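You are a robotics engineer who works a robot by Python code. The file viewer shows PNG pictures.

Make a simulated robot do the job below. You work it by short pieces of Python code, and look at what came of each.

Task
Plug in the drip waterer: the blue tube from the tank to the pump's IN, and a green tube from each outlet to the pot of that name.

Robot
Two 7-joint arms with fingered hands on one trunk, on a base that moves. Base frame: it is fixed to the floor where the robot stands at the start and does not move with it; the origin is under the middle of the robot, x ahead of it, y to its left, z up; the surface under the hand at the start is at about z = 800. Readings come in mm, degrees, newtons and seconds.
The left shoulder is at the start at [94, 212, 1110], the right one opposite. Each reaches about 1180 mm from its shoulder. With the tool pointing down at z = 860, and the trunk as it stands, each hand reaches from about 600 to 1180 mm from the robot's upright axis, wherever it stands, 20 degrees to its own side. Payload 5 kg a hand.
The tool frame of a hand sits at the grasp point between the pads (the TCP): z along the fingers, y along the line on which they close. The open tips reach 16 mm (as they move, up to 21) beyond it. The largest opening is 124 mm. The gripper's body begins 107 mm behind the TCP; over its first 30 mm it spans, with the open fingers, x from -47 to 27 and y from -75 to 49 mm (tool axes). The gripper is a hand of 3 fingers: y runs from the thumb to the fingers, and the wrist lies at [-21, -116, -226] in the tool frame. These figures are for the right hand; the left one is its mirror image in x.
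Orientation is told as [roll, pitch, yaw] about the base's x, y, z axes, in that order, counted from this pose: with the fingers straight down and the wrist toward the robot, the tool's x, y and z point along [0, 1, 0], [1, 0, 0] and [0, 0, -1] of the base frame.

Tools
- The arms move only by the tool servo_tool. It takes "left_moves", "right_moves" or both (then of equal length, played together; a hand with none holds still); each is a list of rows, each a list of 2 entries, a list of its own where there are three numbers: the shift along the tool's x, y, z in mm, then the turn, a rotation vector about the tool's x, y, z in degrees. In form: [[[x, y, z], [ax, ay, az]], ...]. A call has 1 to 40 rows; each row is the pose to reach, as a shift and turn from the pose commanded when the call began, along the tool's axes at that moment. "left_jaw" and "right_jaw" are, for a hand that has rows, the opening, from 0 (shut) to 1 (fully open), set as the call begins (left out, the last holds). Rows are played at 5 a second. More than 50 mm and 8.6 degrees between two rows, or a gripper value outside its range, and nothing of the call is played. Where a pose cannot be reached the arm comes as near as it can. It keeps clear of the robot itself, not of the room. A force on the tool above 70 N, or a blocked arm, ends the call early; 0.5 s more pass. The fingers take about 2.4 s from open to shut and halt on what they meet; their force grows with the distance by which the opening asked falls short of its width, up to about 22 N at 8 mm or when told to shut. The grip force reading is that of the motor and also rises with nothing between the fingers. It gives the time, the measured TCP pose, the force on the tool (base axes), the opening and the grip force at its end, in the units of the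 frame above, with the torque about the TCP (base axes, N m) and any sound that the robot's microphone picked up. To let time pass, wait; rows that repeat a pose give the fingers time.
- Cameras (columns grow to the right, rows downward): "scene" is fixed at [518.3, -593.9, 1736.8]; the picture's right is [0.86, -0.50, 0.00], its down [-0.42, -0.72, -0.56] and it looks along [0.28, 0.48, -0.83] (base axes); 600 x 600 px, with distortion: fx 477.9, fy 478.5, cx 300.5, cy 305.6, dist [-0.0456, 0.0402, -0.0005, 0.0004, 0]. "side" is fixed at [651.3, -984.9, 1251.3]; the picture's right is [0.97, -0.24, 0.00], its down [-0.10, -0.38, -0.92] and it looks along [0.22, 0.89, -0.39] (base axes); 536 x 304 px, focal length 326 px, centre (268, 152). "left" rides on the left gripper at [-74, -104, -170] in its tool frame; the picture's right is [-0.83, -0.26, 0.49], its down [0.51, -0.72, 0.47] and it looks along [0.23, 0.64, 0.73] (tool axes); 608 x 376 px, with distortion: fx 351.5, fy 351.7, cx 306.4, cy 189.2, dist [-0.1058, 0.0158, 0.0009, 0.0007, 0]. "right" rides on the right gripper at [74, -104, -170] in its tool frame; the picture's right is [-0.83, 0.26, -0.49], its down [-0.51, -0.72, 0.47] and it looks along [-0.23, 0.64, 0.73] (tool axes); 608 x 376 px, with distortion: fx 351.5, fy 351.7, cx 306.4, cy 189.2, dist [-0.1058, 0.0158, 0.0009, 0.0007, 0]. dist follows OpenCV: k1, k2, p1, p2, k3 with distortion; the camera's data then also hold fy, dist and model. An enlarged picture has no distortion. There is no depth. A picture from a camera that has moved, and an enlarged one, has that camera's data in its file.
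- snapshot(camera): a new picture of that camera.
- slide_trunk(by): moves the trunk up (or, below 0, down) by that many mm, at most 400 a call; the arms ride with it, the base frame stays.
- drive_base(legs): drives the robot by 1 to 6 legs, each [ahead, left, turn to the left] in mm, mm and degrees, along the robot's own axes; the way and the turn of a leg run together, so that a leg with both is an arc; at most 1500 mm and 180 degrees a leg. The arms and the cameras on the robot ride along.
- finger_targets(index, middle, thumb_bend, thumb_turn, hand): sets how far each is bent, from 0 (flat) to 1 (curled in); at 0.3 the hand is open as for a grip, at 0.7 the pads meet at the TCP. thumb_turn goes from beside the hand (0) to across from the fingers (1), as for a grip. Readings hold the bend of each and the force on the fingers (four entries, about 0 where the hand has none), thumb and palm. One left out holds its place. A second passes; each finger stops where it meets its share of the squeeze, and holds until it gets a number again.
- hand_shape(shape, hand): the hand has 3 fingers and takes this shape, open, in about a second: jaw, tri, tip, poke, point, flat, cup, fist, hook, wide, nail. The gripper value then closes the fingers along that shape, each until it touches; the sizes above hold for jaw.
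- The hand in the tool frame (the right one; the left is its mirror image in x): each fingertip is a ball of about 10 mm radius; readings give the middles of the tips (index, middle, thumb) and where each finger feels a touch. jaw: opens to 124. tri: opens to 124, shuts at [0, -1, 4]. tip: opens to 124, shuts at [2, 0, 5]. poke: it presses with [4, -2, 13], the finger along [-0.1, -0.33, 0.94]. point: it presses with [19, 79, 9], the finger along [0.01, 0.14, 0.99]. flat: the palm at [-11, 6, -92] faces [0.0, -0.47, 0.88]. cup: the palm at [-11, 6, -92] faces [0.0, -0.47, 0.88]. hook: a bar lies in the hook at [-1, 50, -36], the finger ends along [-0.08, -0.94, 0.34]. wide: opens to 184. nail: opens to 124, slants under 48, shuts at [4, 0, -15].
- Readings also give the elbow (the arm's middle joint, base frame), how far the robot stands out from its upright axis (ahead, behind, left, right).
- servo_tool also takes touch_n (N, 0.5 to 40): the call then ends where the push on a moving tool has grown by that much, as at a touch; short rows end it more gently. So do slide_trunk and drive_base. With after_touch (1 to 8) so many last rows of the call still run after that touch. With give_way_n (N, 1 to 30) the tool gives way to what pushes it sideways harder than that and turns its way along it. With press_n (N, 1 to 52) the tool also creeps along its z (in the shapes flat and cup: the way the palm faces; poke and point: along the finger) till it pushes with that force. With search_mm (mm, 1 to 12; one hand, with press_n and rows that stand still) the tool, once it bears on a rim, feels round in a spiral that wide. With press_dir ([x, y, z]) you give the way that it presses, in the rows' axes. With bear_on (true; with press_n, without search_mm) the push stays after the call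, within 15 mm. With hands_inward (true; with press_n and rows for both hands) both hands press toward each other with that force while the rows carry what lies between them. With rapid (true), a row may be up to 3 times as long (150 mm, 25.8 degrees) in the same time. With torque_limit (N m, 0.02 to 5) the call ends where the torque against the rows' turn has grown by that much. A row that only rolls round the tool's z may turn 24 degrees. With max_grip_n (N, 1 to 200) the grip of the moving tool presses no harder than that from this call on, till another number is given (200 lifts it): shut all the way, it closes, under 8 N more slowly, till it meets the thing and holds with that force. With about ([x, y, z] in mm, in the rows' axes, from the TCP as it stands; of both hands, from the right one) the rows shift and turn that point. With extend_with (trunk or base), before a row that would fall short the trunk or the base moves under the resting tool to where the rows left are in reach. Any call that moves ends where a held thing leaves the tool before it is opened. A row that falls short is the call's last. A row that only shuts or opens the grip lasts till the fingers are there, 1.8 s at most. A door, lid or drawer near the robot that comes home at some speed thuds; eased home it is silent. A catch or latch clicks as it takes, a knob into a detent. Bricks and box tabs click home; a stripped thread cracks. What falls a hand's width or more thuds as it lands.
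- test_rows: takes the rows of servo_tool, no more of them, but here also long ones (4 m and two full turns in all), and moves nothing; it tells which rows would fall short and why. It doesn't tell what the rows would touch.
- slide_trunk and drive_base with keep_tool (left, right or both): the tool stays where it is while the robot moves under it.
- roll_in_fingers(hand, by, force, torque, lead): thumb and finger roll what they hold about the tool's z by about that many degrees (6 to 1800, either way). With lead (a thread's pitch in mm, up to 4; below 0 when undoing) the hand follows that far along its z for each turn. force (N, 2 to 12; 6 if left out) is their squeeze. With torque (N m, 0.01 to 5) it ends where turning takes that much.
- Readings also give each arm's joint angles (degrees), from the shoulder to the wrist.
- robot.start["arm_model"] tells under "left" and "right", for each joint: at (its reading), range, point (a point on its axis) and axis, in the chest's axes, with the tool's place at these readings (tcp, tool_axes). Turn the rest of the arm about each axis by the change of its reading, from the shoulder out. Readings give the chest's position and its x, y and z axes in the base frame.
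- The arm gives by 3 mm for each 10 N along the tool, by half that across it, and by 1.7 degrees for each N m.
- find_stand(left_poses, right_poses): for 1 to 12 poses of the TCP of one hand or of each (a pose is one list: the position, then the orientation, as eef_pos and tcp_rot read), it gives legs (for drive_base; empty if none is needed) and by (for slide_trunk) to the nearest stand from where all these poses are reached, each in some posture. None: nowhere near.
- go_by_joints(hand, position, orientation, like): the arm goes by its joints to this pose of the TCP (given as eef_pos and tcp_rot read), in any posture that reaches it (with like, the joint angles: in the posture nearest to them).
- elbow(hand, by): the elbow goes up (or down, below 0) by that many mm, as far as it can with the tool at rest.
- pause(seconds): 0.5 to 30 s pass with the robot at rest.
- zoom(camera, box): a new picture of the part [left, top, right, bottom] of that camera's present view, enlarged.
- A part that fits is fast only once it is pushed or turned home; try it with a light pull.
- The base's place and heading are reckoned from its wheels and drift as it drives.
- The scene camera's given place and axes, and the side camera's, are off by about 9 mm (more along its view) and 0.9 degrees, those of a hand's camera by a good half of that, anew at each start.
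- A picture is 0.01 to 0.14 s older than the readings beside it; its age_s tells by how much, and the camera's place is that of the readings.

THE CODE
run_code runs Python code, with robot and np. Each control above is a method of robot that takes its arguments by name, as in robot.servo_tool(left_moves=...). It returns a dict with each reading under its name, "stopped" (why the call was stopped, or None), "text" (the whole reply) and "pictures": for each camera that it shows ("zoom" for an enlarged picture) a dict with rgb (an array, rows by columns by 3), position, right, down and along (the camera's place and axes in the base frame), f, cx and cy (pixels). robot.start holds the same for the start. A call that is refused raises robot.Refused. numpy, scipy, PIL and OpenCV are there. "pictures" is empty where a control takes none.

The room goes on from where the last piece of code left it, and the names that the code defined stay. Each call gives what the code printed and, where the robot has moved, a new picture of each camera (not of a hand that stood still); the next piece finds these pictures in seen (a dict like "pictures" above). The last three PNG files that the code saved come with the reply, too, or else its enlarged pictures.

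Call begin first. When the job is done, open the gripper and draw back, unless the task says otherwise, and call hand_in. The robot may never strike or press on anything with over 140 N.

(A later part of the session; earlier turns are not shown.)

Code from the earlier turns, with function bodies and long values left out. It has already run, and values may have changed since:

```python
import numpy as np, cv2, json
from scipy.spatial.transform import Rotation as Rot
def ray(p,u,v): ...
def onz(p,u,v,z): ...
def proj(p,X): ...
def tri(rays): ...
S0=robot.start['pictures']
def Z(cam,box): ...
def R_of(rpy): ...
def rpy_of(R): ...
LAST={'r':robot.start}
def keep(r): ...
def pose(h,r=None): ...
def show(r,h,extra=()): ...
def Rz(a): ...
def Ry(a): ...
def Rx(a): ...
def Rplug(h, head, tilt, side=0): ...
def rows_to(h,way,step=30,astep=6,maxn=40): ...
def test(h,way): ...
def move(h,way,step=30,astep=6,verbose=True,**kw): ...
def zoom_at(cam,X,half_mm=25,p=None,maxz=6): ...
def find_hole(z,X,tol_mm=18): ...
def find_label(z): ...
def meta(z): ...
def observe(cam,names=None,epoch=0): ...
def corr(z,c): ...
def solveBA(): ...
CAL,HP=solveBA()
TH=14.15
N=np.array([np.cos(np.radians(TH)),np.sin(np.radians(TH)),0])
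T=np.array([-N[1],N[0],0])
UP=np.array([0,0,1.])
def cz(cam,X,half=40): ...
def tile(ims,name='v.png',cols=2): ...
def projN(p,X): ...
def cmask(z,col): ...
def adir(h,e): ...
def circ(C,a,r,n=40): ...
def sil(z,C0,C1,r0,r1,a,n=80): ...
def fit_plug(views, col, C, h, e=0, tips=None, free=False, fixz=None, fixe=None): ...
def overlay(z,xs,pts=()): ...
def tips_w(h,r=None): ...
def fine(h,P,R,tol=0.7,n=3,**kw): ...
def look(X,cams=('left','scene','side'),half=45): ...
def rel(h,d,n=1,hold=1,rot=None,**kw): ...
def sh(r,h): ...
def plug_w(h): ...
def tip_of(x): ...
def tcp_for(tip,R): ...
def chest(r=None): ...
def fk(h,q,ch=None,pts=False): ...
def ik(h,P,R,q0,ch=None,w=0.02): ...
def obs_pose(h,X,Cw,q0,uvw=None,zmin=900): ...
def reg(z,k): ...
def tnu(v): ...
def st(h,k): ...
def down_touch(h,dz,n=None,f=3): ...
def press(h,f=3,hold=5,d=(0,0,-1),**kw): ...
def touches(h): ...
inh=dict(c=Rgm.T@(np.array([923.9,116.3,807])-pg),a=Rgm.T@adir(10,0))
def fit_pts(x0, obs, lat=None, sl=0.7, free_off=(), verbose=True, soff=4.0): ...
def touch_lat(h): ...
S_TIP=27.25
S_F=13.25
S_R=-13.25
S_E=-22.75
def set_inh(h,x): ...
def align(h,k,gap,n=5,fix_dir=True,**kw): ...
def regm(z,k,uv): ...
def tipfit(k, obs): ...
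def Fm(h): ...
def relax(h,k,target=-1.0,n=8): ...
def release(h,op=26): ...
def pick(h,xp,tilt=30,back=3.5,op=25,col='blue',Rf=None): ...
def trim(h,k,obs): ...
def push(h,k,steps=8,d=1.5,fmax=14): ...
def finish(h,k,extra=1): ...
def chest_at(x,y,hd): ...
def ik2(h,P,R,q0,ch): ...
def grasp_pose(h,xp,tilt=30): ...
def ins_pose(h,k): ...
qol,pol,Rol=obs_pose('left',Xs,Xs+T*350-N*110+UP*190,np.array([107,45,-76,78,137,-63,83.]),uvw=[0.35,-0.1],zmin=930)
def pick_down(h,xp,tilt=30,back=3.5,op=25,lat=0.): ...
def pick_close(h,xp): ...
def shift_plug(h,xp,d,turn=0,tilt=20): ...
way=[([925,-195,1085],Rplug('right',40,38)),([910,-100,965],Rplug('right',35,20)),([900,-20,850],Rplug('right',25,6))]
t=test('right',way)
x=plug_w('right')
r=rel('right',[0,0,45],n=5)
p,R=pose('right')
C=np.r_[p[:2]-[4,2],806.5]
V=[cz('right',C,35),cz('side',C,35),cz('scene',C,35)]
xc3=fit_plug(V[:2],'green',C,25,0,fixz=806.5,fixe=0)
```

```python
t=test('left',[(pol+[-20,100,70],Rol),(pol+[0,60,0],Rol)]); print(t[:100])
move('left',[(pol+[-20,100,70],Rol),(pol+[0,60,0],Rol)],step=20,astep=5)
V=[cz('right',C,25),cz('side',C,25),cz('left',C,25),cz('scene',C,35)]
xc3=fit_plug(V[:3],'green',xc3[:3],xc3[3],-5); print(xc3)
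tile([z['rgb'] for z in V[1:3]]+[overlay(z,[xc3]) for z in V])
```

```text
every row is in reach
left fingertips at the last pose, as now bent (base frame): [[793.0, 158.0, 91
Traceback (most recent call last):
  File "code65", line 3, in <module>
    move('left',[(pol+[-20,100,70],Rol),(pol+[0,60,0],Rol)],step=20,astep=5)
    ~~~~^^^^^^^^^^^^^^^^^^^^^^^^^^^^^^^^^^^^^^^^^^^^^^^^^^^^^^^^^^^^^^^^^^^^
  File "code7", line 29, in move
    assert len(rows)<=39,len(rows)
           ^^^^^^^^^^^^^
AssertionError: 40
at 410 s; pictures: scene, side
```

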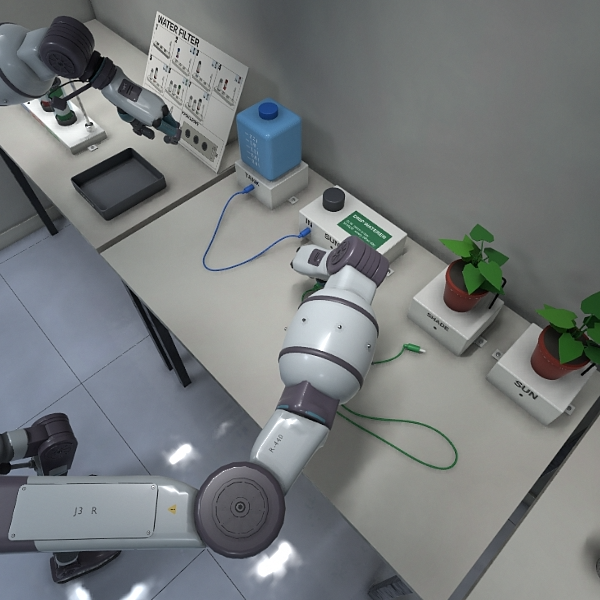

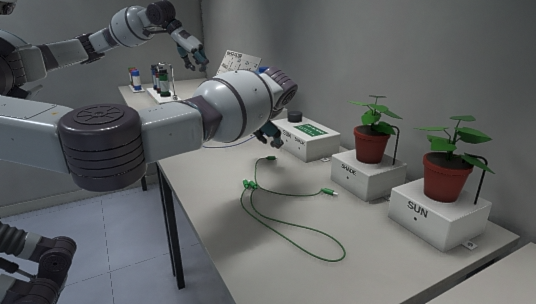

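```python
move('left',[(pol+[-40,110,80],Rol)],step=20,astep=5)
move('left',[(pol+[0,60,0],Rol)],step=20,astep=5)
V=[cz('right',C,25),cz('side',C,25),cz('left',C,25),cz('scene',C,35)]
xc3=fit_plug(V[:3],'green',xc3[:3],xc3[3],-5); print(xc3)
tile([z['rgb'] for z in V[1:3]]+[overlay(z,[xc3]) for z in V[:3]])
```

```text
left at [ 748.9  193.2 1017.1] [-124.8, 78.5, -16.1] err [ 0.4 -3.1  1.5] 0.2 stop None F [0.2, 0.2, 0.9] w 26.4 elbow [272.8, 657.8, 1077.6]
left at [787.8 148.9 936.8] [-124.8, 78.3, -15.9] err [-0.7  2.6  1.2] 0.2 stop None F [0.6, -0.2, -0.3] w 26.4 elbow [325.6, 629.1, 1047.4]
[896.  -22.7 809.8  23.7 -14.5]
at 419 s; pictures: scene, left, side, v.png
```

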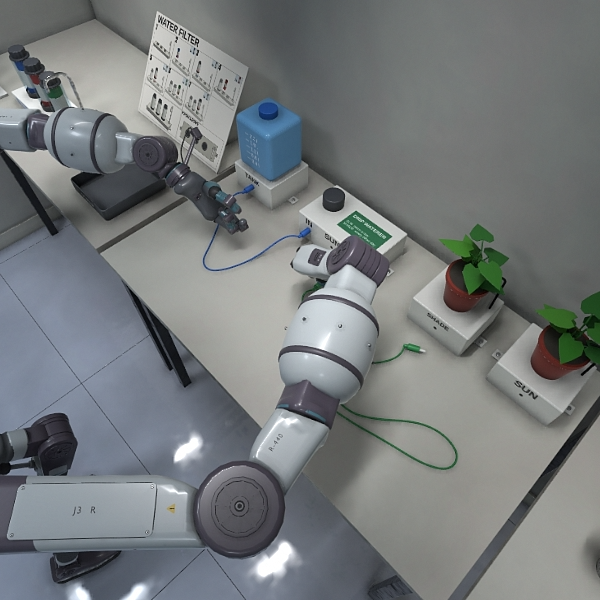

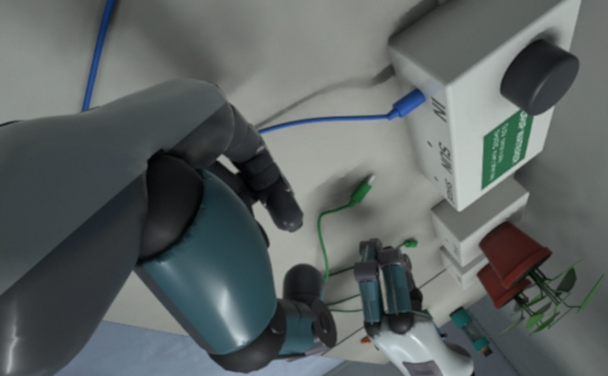

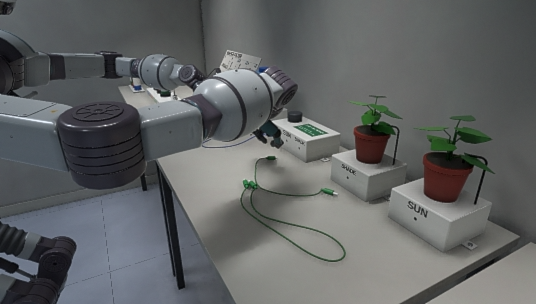

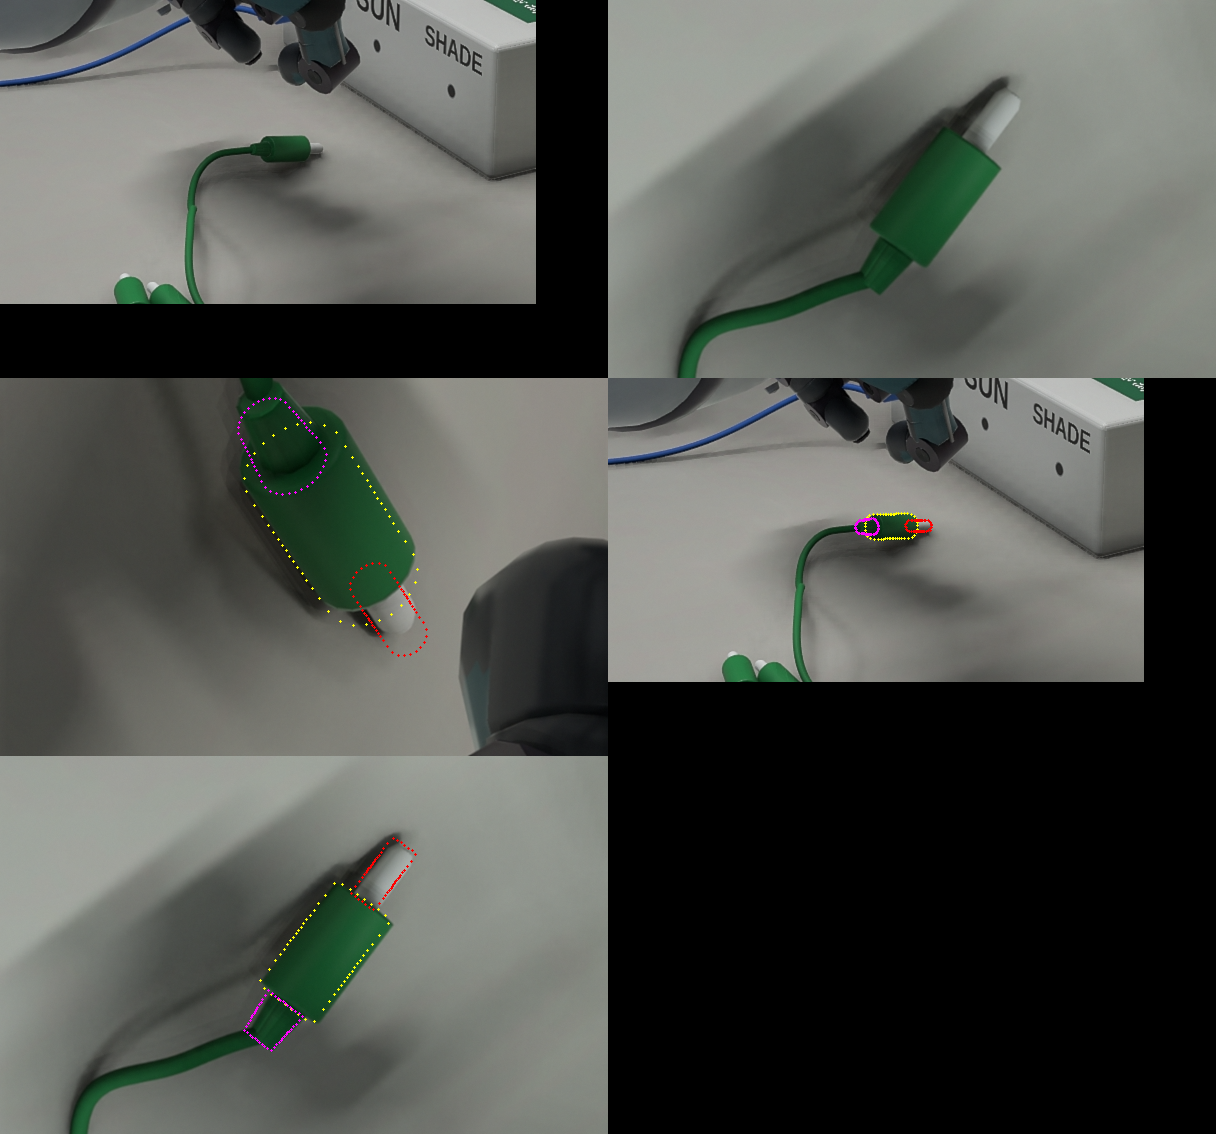

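```python
pick_down('right',xc3,tilt=18,op=24,back=4.0)
if pose('right')[0][2]<802:
    pg,Rgm=pose('right')
    vv=pick_close('right',xc3)
    inh['c']=Rgm.T@(xc3[:3]-[0,0,2]-pg); inh['c'][1]=-1.5; inh['a']=Rgm.T@adir(xc3[3],xc3[4])
    x=plug_w('right'); V=[cz('left',x[:3],25),cz('right',x[:3],25)]
    tile([z['rgb'] for z in V]+[overlay(z,[x]) for z in V])
```

```text
right at [900.7 -21.9 820.8] [-17.8, -0.1, 113.6] err [ 0.3 -1.8 -1.8] 0.2 stop None F [-0.7, -0.5, 0.3] w 24.9 elbow [536.1, -395.4, 1051.4]
t 425.7 stopped in row 17 (right hand): the force on the tool changed by as much as was asked; the commanded pose now lies on the row's line, as far along as the tool got p [899.8, -18.5, 798.8] F [0.0, -0.4, 0.3] w 25.0 g 0.0 [0.0, 0.0, 0.0, 0.0, 0.0, 0.0] tips [5.0, 21.8, -15.5] [2.6, -23.2, -16.9] touch None
expected z 798.6118688150898 [[882.4  -2.3 812. ]
 [902.2 -42.8 814.1]] []
t 429.8 None p [899.5, -19.9, 797.7] F [0.0, 0.62, 3.06] w 10.3 g 5.7 [6.6, 0.0, 0.0, 0.0, 4.3, 0.0] tips [5.4, 12.7, -14.8] [2.6, -18.1, -16.9] touch [[6.3, 6.2, -12.1], None, [2.8, -9.0, -16.1]]
t 431.1 None p [900.1, -18.7, 806.9] F [0.15, 0.21, 0.52] w 10.6 g 3.1 [2.5, 0.0, 0.0, 0.0, 2.4, 0.0] tips [6.3, 14.1, -15.2] [2.6, -18.1, -16.9] touch [[5.6, 6.1, -14.3], None, [3.1, -7.9, -18.0]]
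t 432.8 None p [900.1, -18.7, 806.8] F [0.13, 0.02, -0.12] w 10.5 g 4.8 [4.3, 0.1, 0.0, 0.1, 4.2, 0.0] tips [6.3, 14.1, -15.2] [2.4, -16.9, -17.0] touch [[5.8, 5.4, -15.2], None, [3.5, -7.4, -16.7]]
t 434.5 None p [900.1, -18.7, 806.8] F [0.11, -0.08, -0.1] w 8.7 g 9.9 [8.8, 0.1, 0.0, 0.0, 8.8, 0.0] tips [5.9, 12.8, -15.0] [2.5, -16.9, -15.8] touch [[5.1, 5.7, -14.8], None, [3.9, -8.9, -15.7]]
{'c': array([ 2.2, -1.5, -7.3]), 'a': array([-1. ,  0. ,  0.3])}
at 435 s; pictures: scene, right, side, v.png
```

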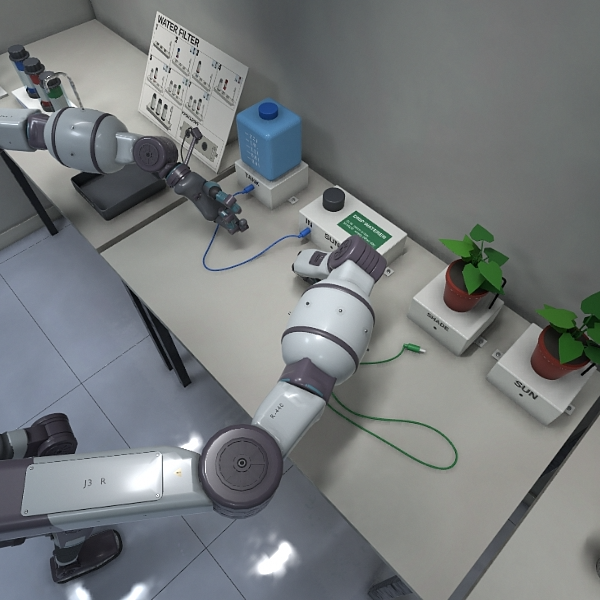

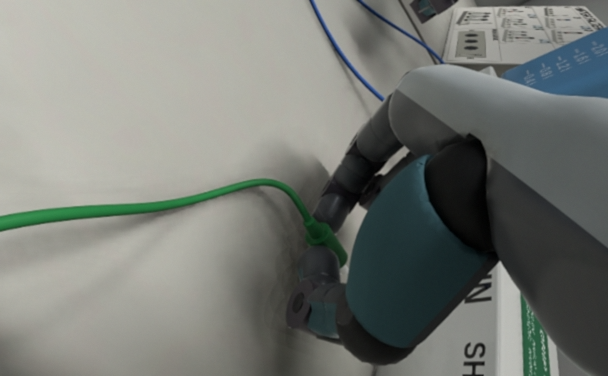

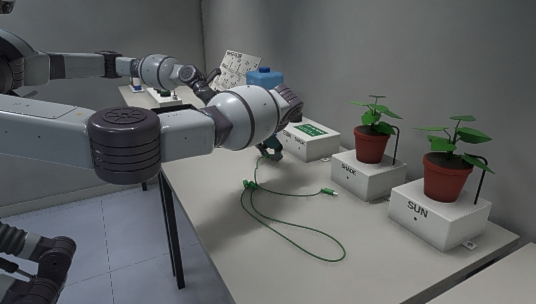

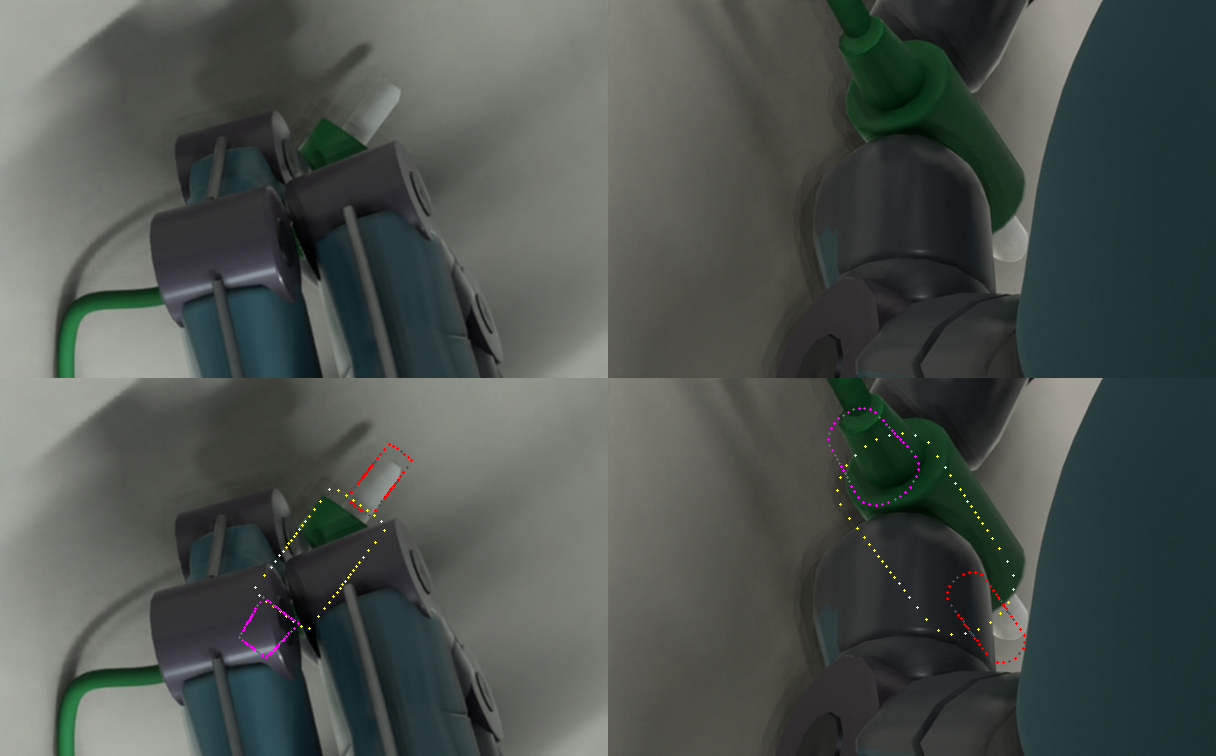

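```python
inh['c']=inh['c']+np.array([2.5,0,-3.0])
def goto_pre(h,k,gap=20,via=None,step=10):
    x=plug_w(h); p,R=pose(h)
    Rn=Rz(TH-x[3])@R; Rn=Rot.from_rotvec(T*np.radians(x[4])).as_matrix()@Rn
    way=(via or [(p+UP*20,None)])+[(tcp_for(HP[k]-N*gap,Rn),Rn)]
    t=test(h,way)
    if 'every row' not in t: print(t); return
    r=move(h,way,step=step,astep=4); sh(r,h)
goto_pre('right','shade')
move('left',[(pol+N*15+[0,20,0],Rol)],step=15)
x=plug_w('right'); print(x)
V=[cz('left',HP['shade']-N*30,35),cz('right',x[:3],22),cz('side',x[:3],22)]
tile([z['rgb'] for z in V[:2]]+[overlay(z,[x],[HP['shade']]) for z in V])
```

```text
right at [953.7 -41.2 829.4] [-32.4, -0.1, 104.3] err [-0.7 -0.7 -0.9] 0.3 stop None F [0.2, 0.9, -0.8] w 8.9 elbow [517.6, -428.9, 1033.8]
t 436.5 None p [953.7, -41.2, 829.4] F [0.2, 0.9, -0.8] w 8.9 g 9.7 [8.7, 0.1, 0.0, 0.0, 8.6, 0.0] tips [5.9, 12.8, -15.0] [2.5, -16.9, -15.8] touch [[5.0, 6.3, -15.0], None, [2.4, -8.5, -16.2]]
left at [803.4 110.  934.5] [-124.9, 78.3, -16.0] err [ 0.3  0.  -1.1] 0.2 stop None F [-0.2, 0.8, -1.2] w 26.4 elbow [355.6, 613.2, 1045.9]
[943.5 -45.2 837.7  14.3   0.3]
at 438 s; pictures: scene, right, left, side, v.png
```

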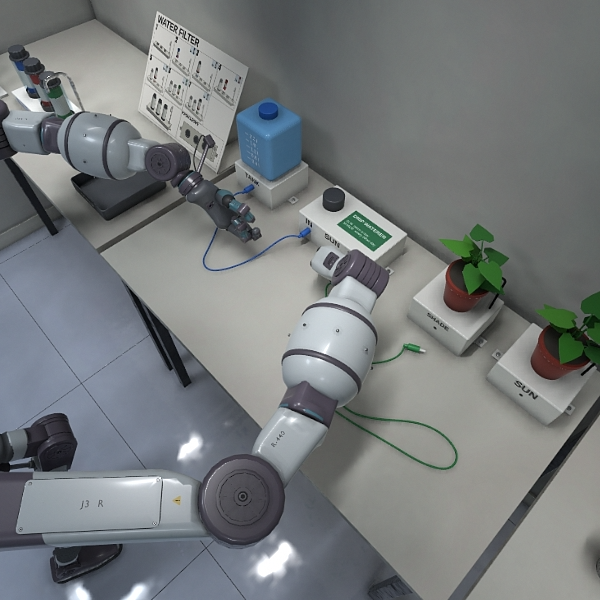

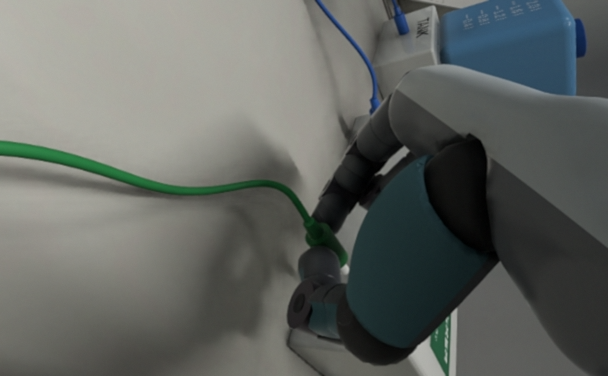

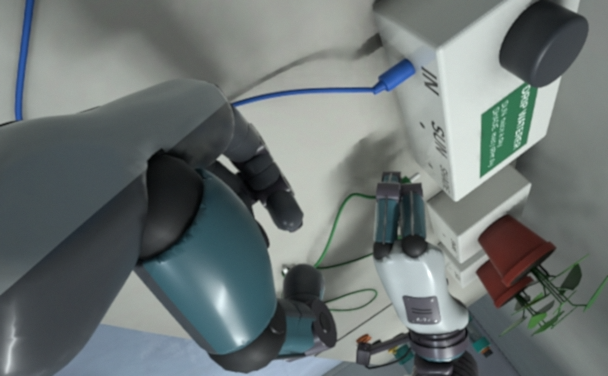

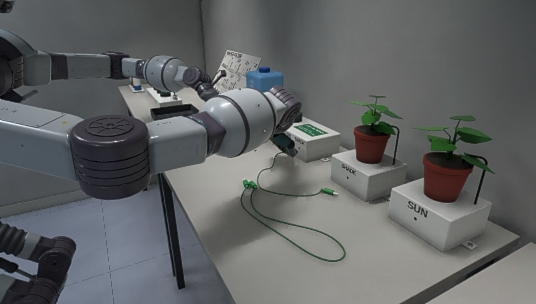

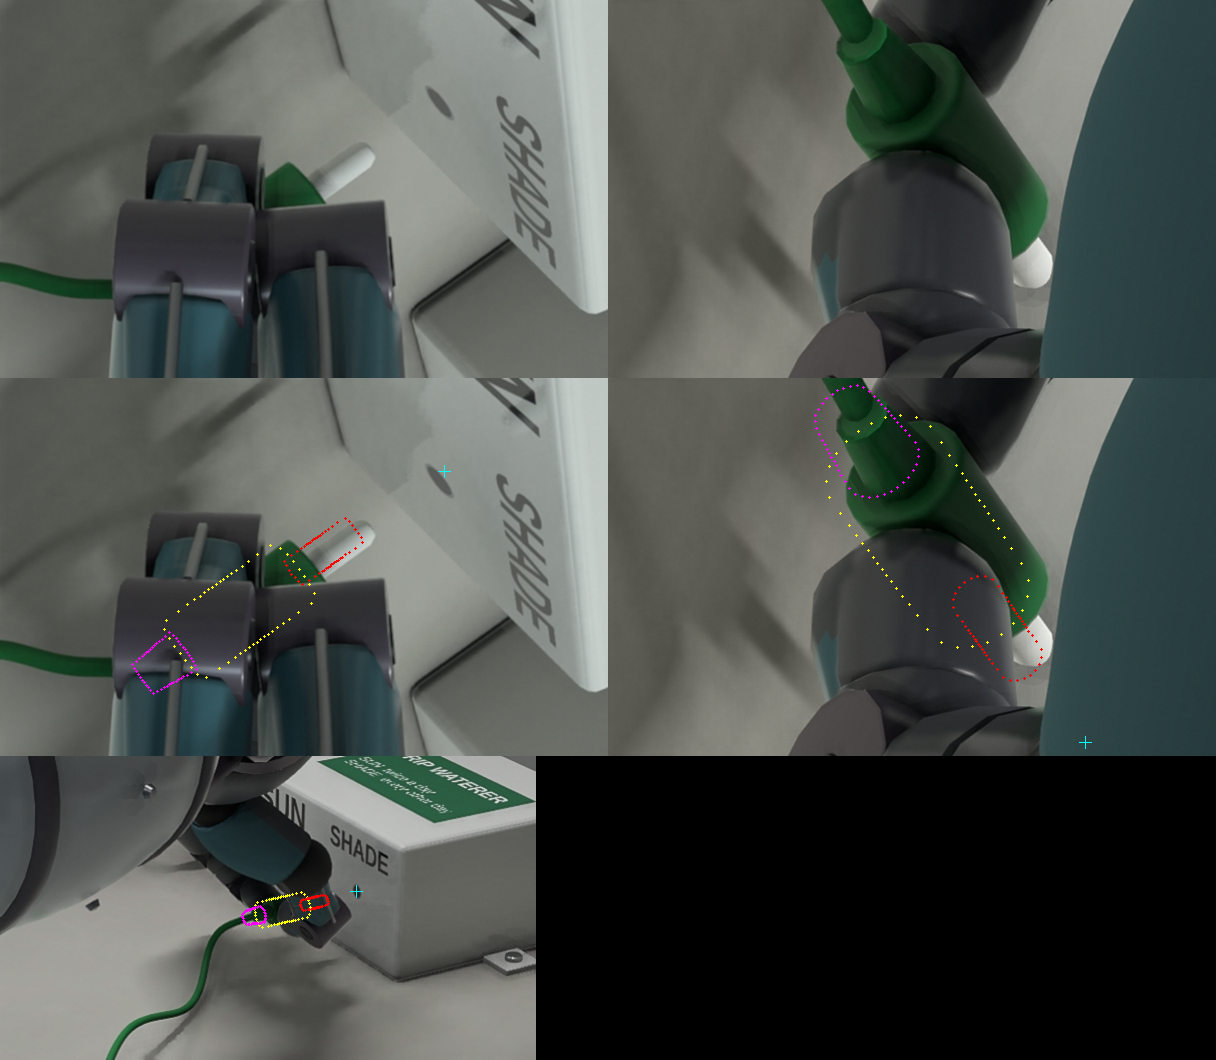

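```python
V[0]=regm(V[0],'shade',(439,103))
xn=fit_pts(x,[(V[0],[(S_TIP,370,152,2),(S_F,312,190,3)]),(V[1],[(S_E,253,38,6),(S_R,290,100,6),(S_TIP,427,273,6)])],lat=touch_lat('right'),free_off=(1,))
set_inh('right',xn); print(tnu(HP['shade']-tip_of(xn)))
align('right','shade',3.5,touch_n=3,fix_dir=False)
x=plug_w('right')
V=[cz('left',HP['shade']-N*15,25),cz('right',HP['shade']-N*8,18)]
tile([z['rgb'] for z in V]+[overlay(z,[x],[HP['shade']]) for z in V])
```

```text
fit [947.7 -43.4 838.8  15.7   1.   -1.   -1.7] sd [0.5 0.6 0.7 1.3 1.1 0.8 0.8] res [ 0.2 -0.7 -0.4  1.  -0.3 -0.4 -0.1  0.8 -0.  -1.2  0.2  0.5 -0.   0.2  0.1  0.5  0.2  0.1]
[16.3 -1.1 -0.4]
gap [4.1 0.8 0.9] F [ 0.2 -0.4 -0.1] g 8.8 8.5 w 8.9 touch [[5.1, 6.1, -15.8], None, [3.4, -7.6, -16.1]]  []
at 439 s; pictures: scene, right, side, v.png
```

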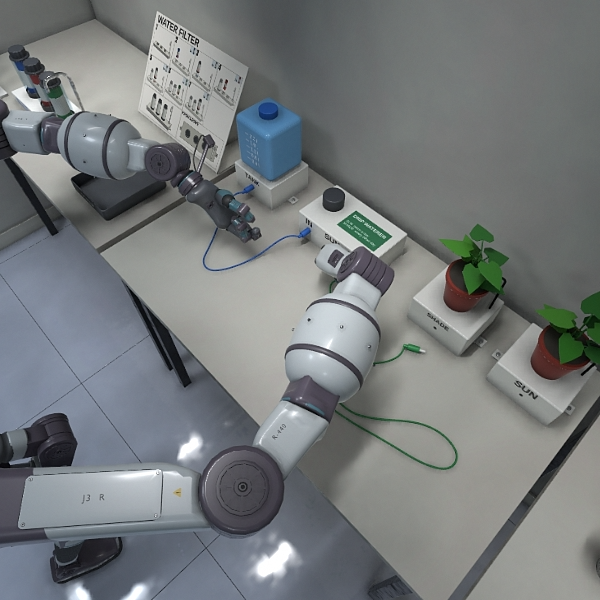

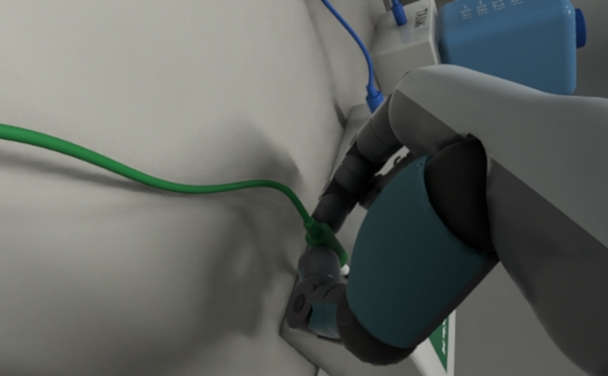

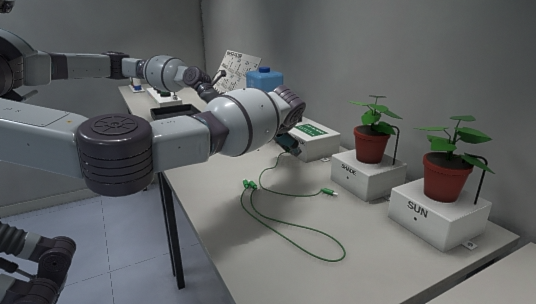

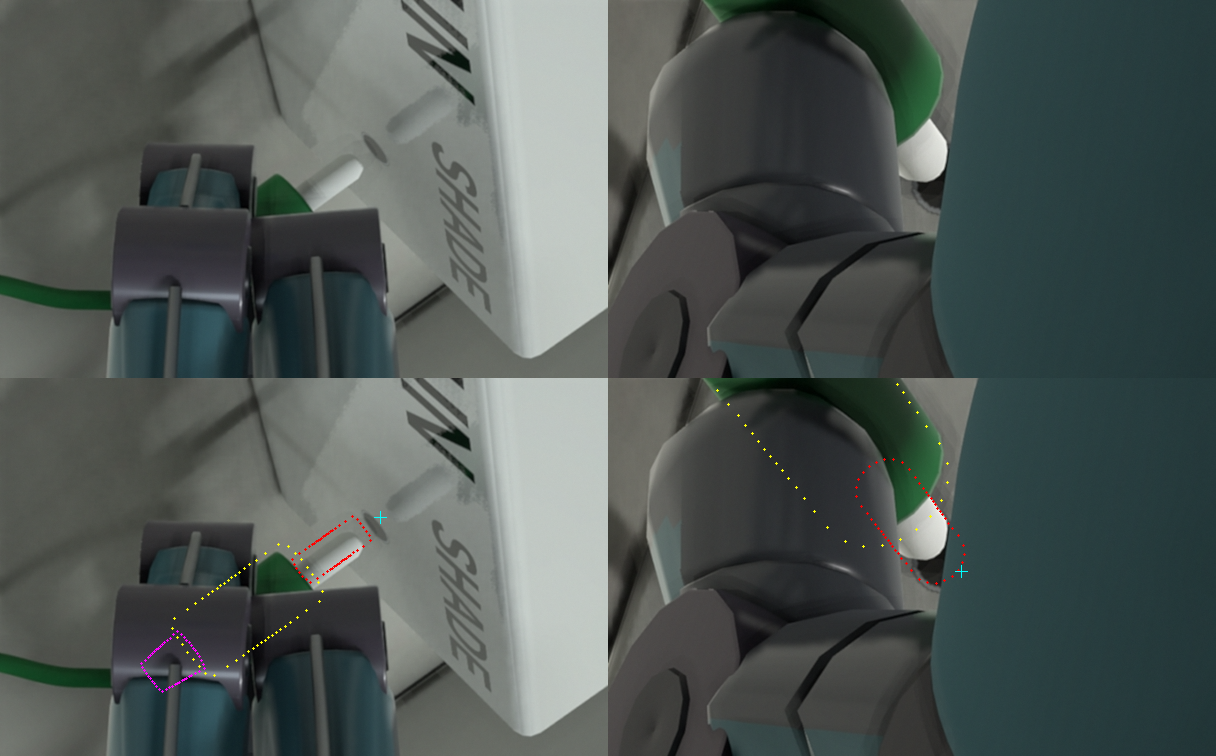

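```python
trim('right','shade',[(V[0],(375,149),(358,163)),(V[1],(334,183),(319,162))])
s=push('right','shade',5)
if abs(Fm('right')[0])<4.5 and LAST['r']['right_width']>3: s=push('right','shade',13)
print(s)
tile([cz('left',HP['shade']-N*15,25)['rgb'],cz('right',HP['shade']-N*15,22)['rgb']])
```

```text
tip->hole [ 4.3  0.2 -0.1] [0.11, 0.11]
gap [ 2.2 -0.8 -1.8] F [ 0.4 -0.1  0. ] g 8.5 8.6 w 8.9 touch [[5.4, 5.8, -14.5], None, [2.8, -8.2, -16.5]]  []
gap [ 0.4  0.7 -1. ] F [ 0.2  0.2 -0.1] g 8.7 8.6 w 8.9 touch [[4.9, 5.9, -14.7], None, [2.7, -8.1, -15.8]]  []
gap [-2.4  0.2  0.6] F [ 0.1  0.3 -0.2] g 8.7 8.6 w 8.9 touch [[5.3, 6.3, -15.1], None, [2.9, -8.0, -15.6]]  []
gap [-3.  -0.6 -0.7] F [-0.8 -0.1 -0.2] g 8.8 8.7 w 8.9 touch [[4.9, 5.6, -15.0], None, [2.9, -7.8, -15.8]]  []
gap [-3.9 -1.2 -0.6] F [-1.4  0.1 -0. ] g 10.4 10.6 w 8.8 touch [[6.0, 6.3, -15.3], None, [3.5, -9.0, -15.2]]  []
gap [-4.8 -1.7 -0.9] F [-1.8 -0.2 -0.2] g 13.9 13.3 w 9.2 touch [[4.9, 5.9, -15.2], None, [3.8, -8.9, -17.0]]  []
gap [-7.1 -2.7 -1.1] F [-3.4 -0.4 -0.4] g 20.5 20.4 w 8.3 touch [[5.3, 6.1, -15.0], None, [4.3, -8.8, -16.6]]  []
gap [-7.9 -1.3 -0.8] F [-3.1  0.5 -0.7] g 20.5 19.7 w 8.2 touch [[4.8, 5.4, -14.6], None, [4.6, -9.3, -15.8]]  []
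gap [-7.9 -1.4 -1.6] F [-4.3  0.7 -0.5] g 20.9 20.0 w 8.2 touch [[4.9, 6.3, -14.5], None, [4.0, -9.2, -15.7]]  []
gap [-9.9 -1.  -1.1] F [-6.8  0.2  0.3] g 20.9 20.8 w 8.3 touch [[6.0, 5.6, -14.4], None, [4.1, -8.9, -16.1]]  []
gap [-10.7  -1.9  -1.9] F [-8.6  0.8 -0.4] g 21.6 20.7 w 8.3 touch [[5.1, 5.9, -15.0], None, [3.6, -9.3, -15.7]]  []
gap [-11.2  -1.8  -1.6] F [-9.5  0.9 -0.1] g 21.9 20.9 w 8.4 touch [[4.9, 5.8, -15.6], None, [4.0, -8.7, -17.4]]  []
gap [-12.6  -1.4  -1.1] F [-12.2   0.    1.5] g 21.9 21.8 w 8.9 touch [[7.1, 5.9, -15.4], None, [5.2, -8.4, -16.7]]  []
gap [-15.3   0.   -1.3] F [-11.3  -0.1   0.9] g 22.1 21.7 w 8.5 touch [[7.5, 6.4, -15.8], None, [5.0, -9.4, -15.4]]  []
gap [-16.3  -1.   -1.2] F [-9.8  0.1 -0.3] g 21.7 21.5 w 8.4 touch [[6.9, 5.8, -15.0], None, [5.2, -8.8, -15.9]]  ['heard: snap']
True
at 457 s; pictures: scene, right, side, v.png
```

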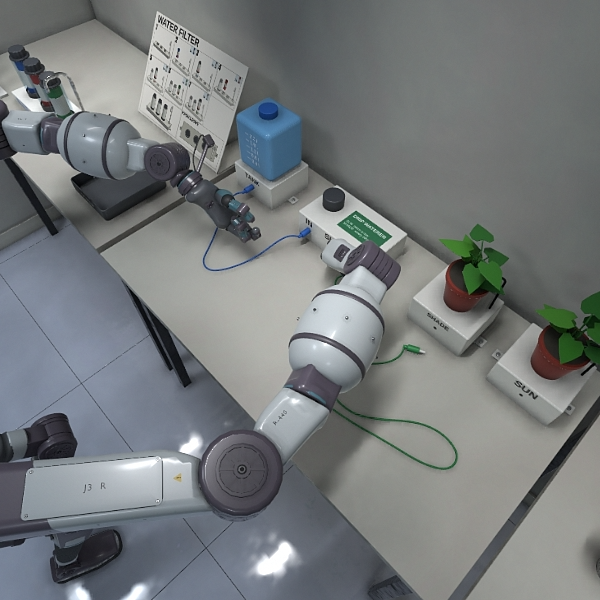

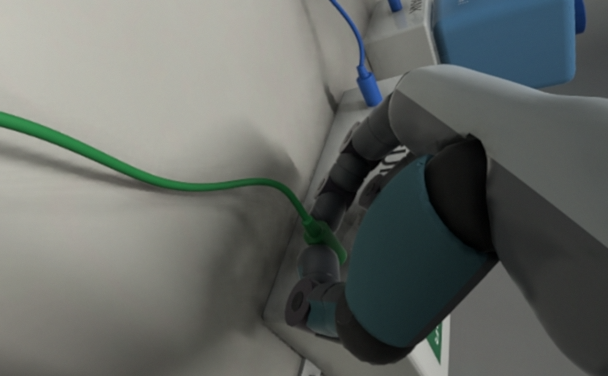

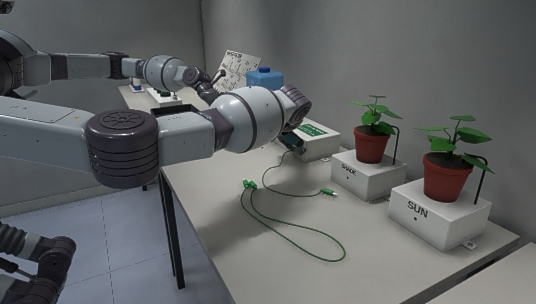

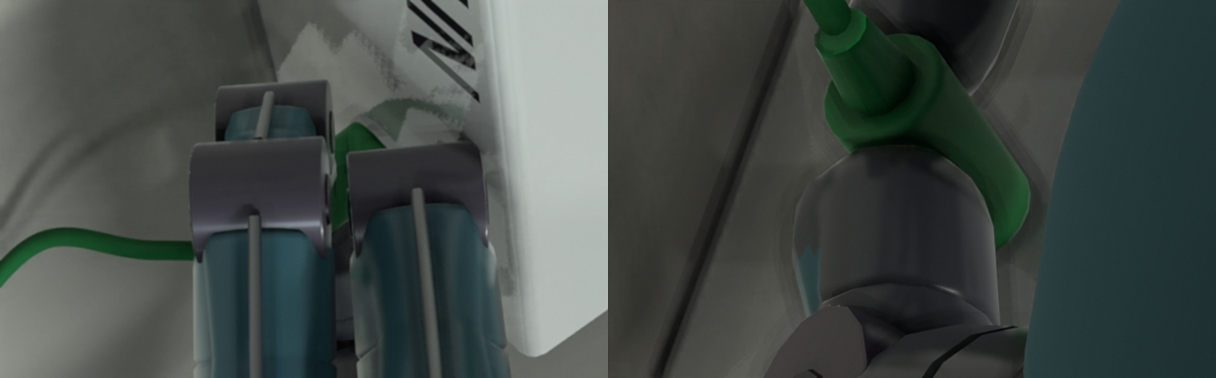

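```python
finish('right','shade',extra=2)
v=cz('left',HP['shade']-N*15,25)
p,R=pose('right')
Dg=onz(corr(S0['scene'],CAL['scene']),413,349,807); print(Dg)
way=[(p-N*40+UP*40,None),(Dg+[-25,-10,110],Rplug('right',-30,25))]
print(test('right',way)[:150])
move('right',way,step=15,astep=4)
V=[cz('right',Dg,30),cz('side',Dg,30),cz('left',Dg,30),cz('scene',Dg,30)]
xd=fit_plug([z for z in V[:2] if z],'green',Dg,-40,0); print(xd)
tile([v['rgb']]+[overlay(z,[xd]) for z in V[:3] if z])
```

```text
gap [-16.9  -0.4  -1.7] F [-12.1  -1.2   0.5] g 22.1 22.3 w 9.1 touch [[6.5, 5.7, -15.5], [-25.6, 30.0, -30.7], [5.3, -9.5, -16.7]]  []
gap [-17.3  -0.6  -1.9] F [-16.1  -1.    0.4] g 22.7 22.7 w 9.3 touch [[7.3, 6.5, -16.2], [-25.3, 29.9, -31.0], [3.7, -8.7, -16.5]]  []
gap [-16.9  -0.6  -1.8] F [-9.6 -0.9  0.7] g 22.1 22.3 w 9.2 touch [[7.4, 6.6, -16.4], [-25.1, 29.7, -31.0], [5.3, -8.4, -17.1]]  []
gap [-16.4  -0.5  -1.6] F [-4.3 -0.6  1.4] g 21.3 21.3 w 8.7 touch [[7.4, 6.0, -15.2], None, [4.1, -8.2, -16.1]]  []
gap [-15.4  -1.8  -2.7] F [0.9 0.9 2.2] g 20.9 20.0 w 8.4 touch [[6.2, 6.0, -14.4], None, [4.2, -8.1, -16.1]]  []
gap [-15.3  -1.6  -2.8] F [2.9 1.3 1.3] g 20.8 19.1 w 8.1 touch [[7.2, 6.0, -15.3], None, [4.3, -8.7, -16.0]]  []
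gap [-15.   -2.   -2.8] F [0.1 1.4 0.1] g 10.6 9.1 w 9.2 touch [[4.7, 6.3, -14.4], None, [3.9, -7.7, -16.5]]  []
t 465.9 None p [984.6, -33.3, 830.5] F [-0.44, 0.45, -0.15] w 26.4 g 0.1 [0.0, 0.0, 0.1, 0.1, 0.0, 0.0] tips [5.9, 22.5, -14.0] [2.6, -24.2, -15.6] touch None
t 467.7 None p [971.4, -37.2, 860.6] F [0.0, -0.4, 0.1] w 26.4 g 0.0 [0.1, 0.1, 0.1, 0.0, 0.0, 0.0] tips [5.9, 22.5, -14.0] [2.6, -24.2, -15.6] touch None
[ 990.6 -273.1  807. ]
every row is in reach
right fingertips at the last pose, as now bent (base frame): [[968.0, -258.0, 928.0], [952.0, -280.0, 975.0], [945.0, -299.0, 93
right at [ 965.1 -281.7  919.6] [-24.9, -0.2, 60.0] err [-0.5  1.4  2.6] 0.2 stop None F [-0.5, -0.4, -0.7] w 26.4 elbow [443.3, -541.3, 1124.4]
[ 987.9 -273.3  807.4  -48.2   -0.5]
at 472 s; pictures: scene, right, side, v.png
```

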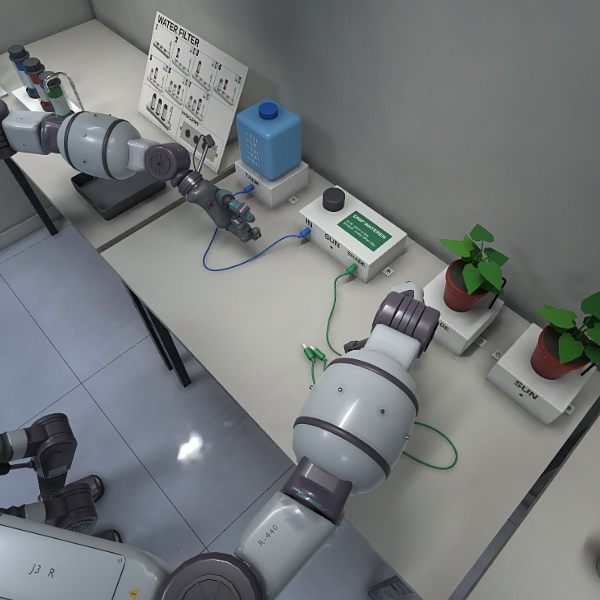

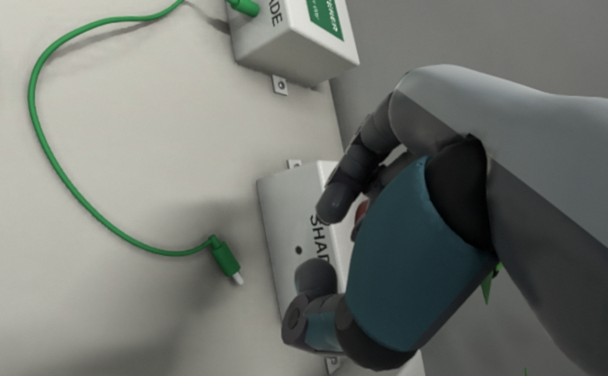

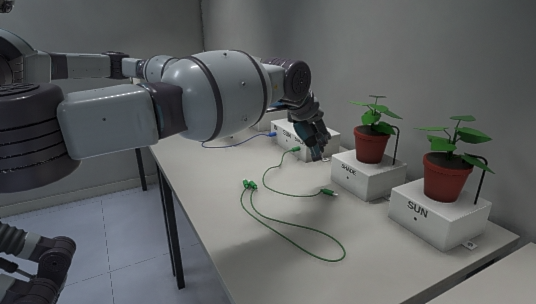

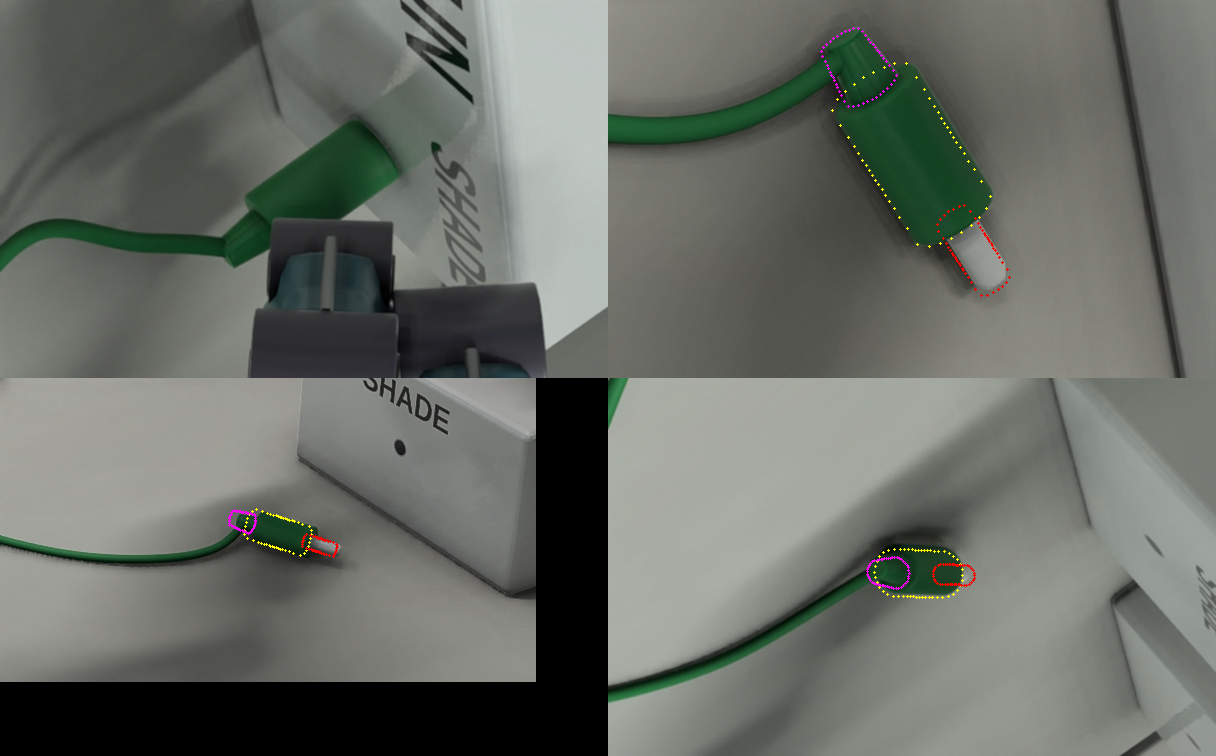

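```python
def shift_plug(h,xp,d,turn=0,tilt=20,op=23,lat=0.):
    keep(robot.hand_shape(shape='tip',hand=h)); rel(h,[0,0,0],hold=11,**{h+'_jaw':op/124})
    Rg=Rplug(h,xp[3],tilt); M=np.array([-3. if h=='left' else 3.,-0.5,10.]); Pg=np.r_[xp[:2],807.]-Rg@M+Rg[:,1]*lat
    move(h,[(Pg+[0,0,80],Rg)],step=15,touch_n=4)
    r=move(h,[(Pg+[0,0,22],Rg)],step=6,touch_n=4)
    if r['stopped']: sh(r,h); return False
    p,_=pose(h); r=rel(h,np.r_[(Pg-p)[:2]*0.7,-6],n=3,touch_n=3)
    r=down_touch(h,24); sh(r,h); print('expected z',Pg[2],touches(h))
    if pose(h)[0][2]>Pg[2]+4.5: print('too high'); return False
    r=rel(h,[0,0,0],hold=7,max_grip_n=5,**{h+'_jaw':0}); sh(r,h)
    r=rel(h,[0,0,2],hold=1)
    r=rel(h,np.r_[d[:2],0],n=int(max(np.linalg.norm(d)/4,abs(turn)/4))+1,rot=[0,0,turn]); sh(r,h)
    r=rel(h,[0,0,-1.5],hold=1)
    r=rel(h,[0,0,0],hold=5,**{h+'_jaw':24/124})
    r=rel(h,[0,0,70],n=4)
    keep(robot.hand_shape(shape='nail',hand=h)); rel(h,[0,0,0],hold=11,**{h+'_jaw':25/124})
    return True
rel('right',-N*30,n=2)
d=-N*35-T*10
ok=shift_plug('right',xd,d,turn=45)
C=xd[:3]+d
V=[cz('right',C,30),cz('side',C,30),cz('left',C,30)]
xd2=fit_plug([z for z in V if z],'green',C,-3,0); print(xd2)
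tile([overlay(z,[xd2]) for z in V if z])
```

```text
right at [ 988.  -274.9  898. ] [-20.2, 0.3, 42.0] err [ 0.1 -2.4  0.6] 0.4 stop None F [-0.2, -0.4, -0.2] w 22.9 elbow [473.0, -509.0, 1130.0]
right at [ 986.8 -270.2  837.8] [-20.0, -0.2, 41.8] err [-1.1  2.3 -1.6] 0.2 stop None F [-0.5, 0.4, 0.2] w 22.9 elbow [471.1, -507.7, 1100.8]
t 488.7 stopped in row 14 (right hand): the force on the tool changed by as much as was asked; the commanded pose now lies on the row's line, as far along as the tool got p [987.7, -270.9, 817.4] F [0.4, -0.6, 0.5] w 22.8 g 0.0 [0.6, 0.1, 0.1, 0.0, 0.0, 0.1] tips [2.0, 20.2, 4.7] [0.1, -21.6, 4.3] touch [[6.3, 23.2, 17.5], None, None]
expected z 817.4229866378361 [[1005.1, -255.4, 798.9], None, None]
t 491.1 None p [986.7, -273.7, 819.6] F [0.1, 0.22, 2.02] w 8.6 g 4.8 [4.8, 0.0, 0.0, 0.0, 4.5, 0.0] tips [3.7, 14.0, 4.7] [0.8, -14.3, 3.6] touch [[4.6, 9.0, 9.0], None, [2.6, -7.2, 7.5]]
t 494.7 None p [956.2, -289.8, 818.7] F [-1.1, 0.3, 0.1] w 9.7 g 3.1 [2.1, 0.0, 0.0, 0.1, 2.2, 0.0] tips [3.7, 14.0, 4.7] [0.1, -15.1, 3.1] touch [[3.6, 6.8, 8.5], None, [2.5, -7.2, 7.6]]
[ 958.9 -290.7  805.9   -2.1    0.4]
at 504 s; pictures: scene, right, side, v.png
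```

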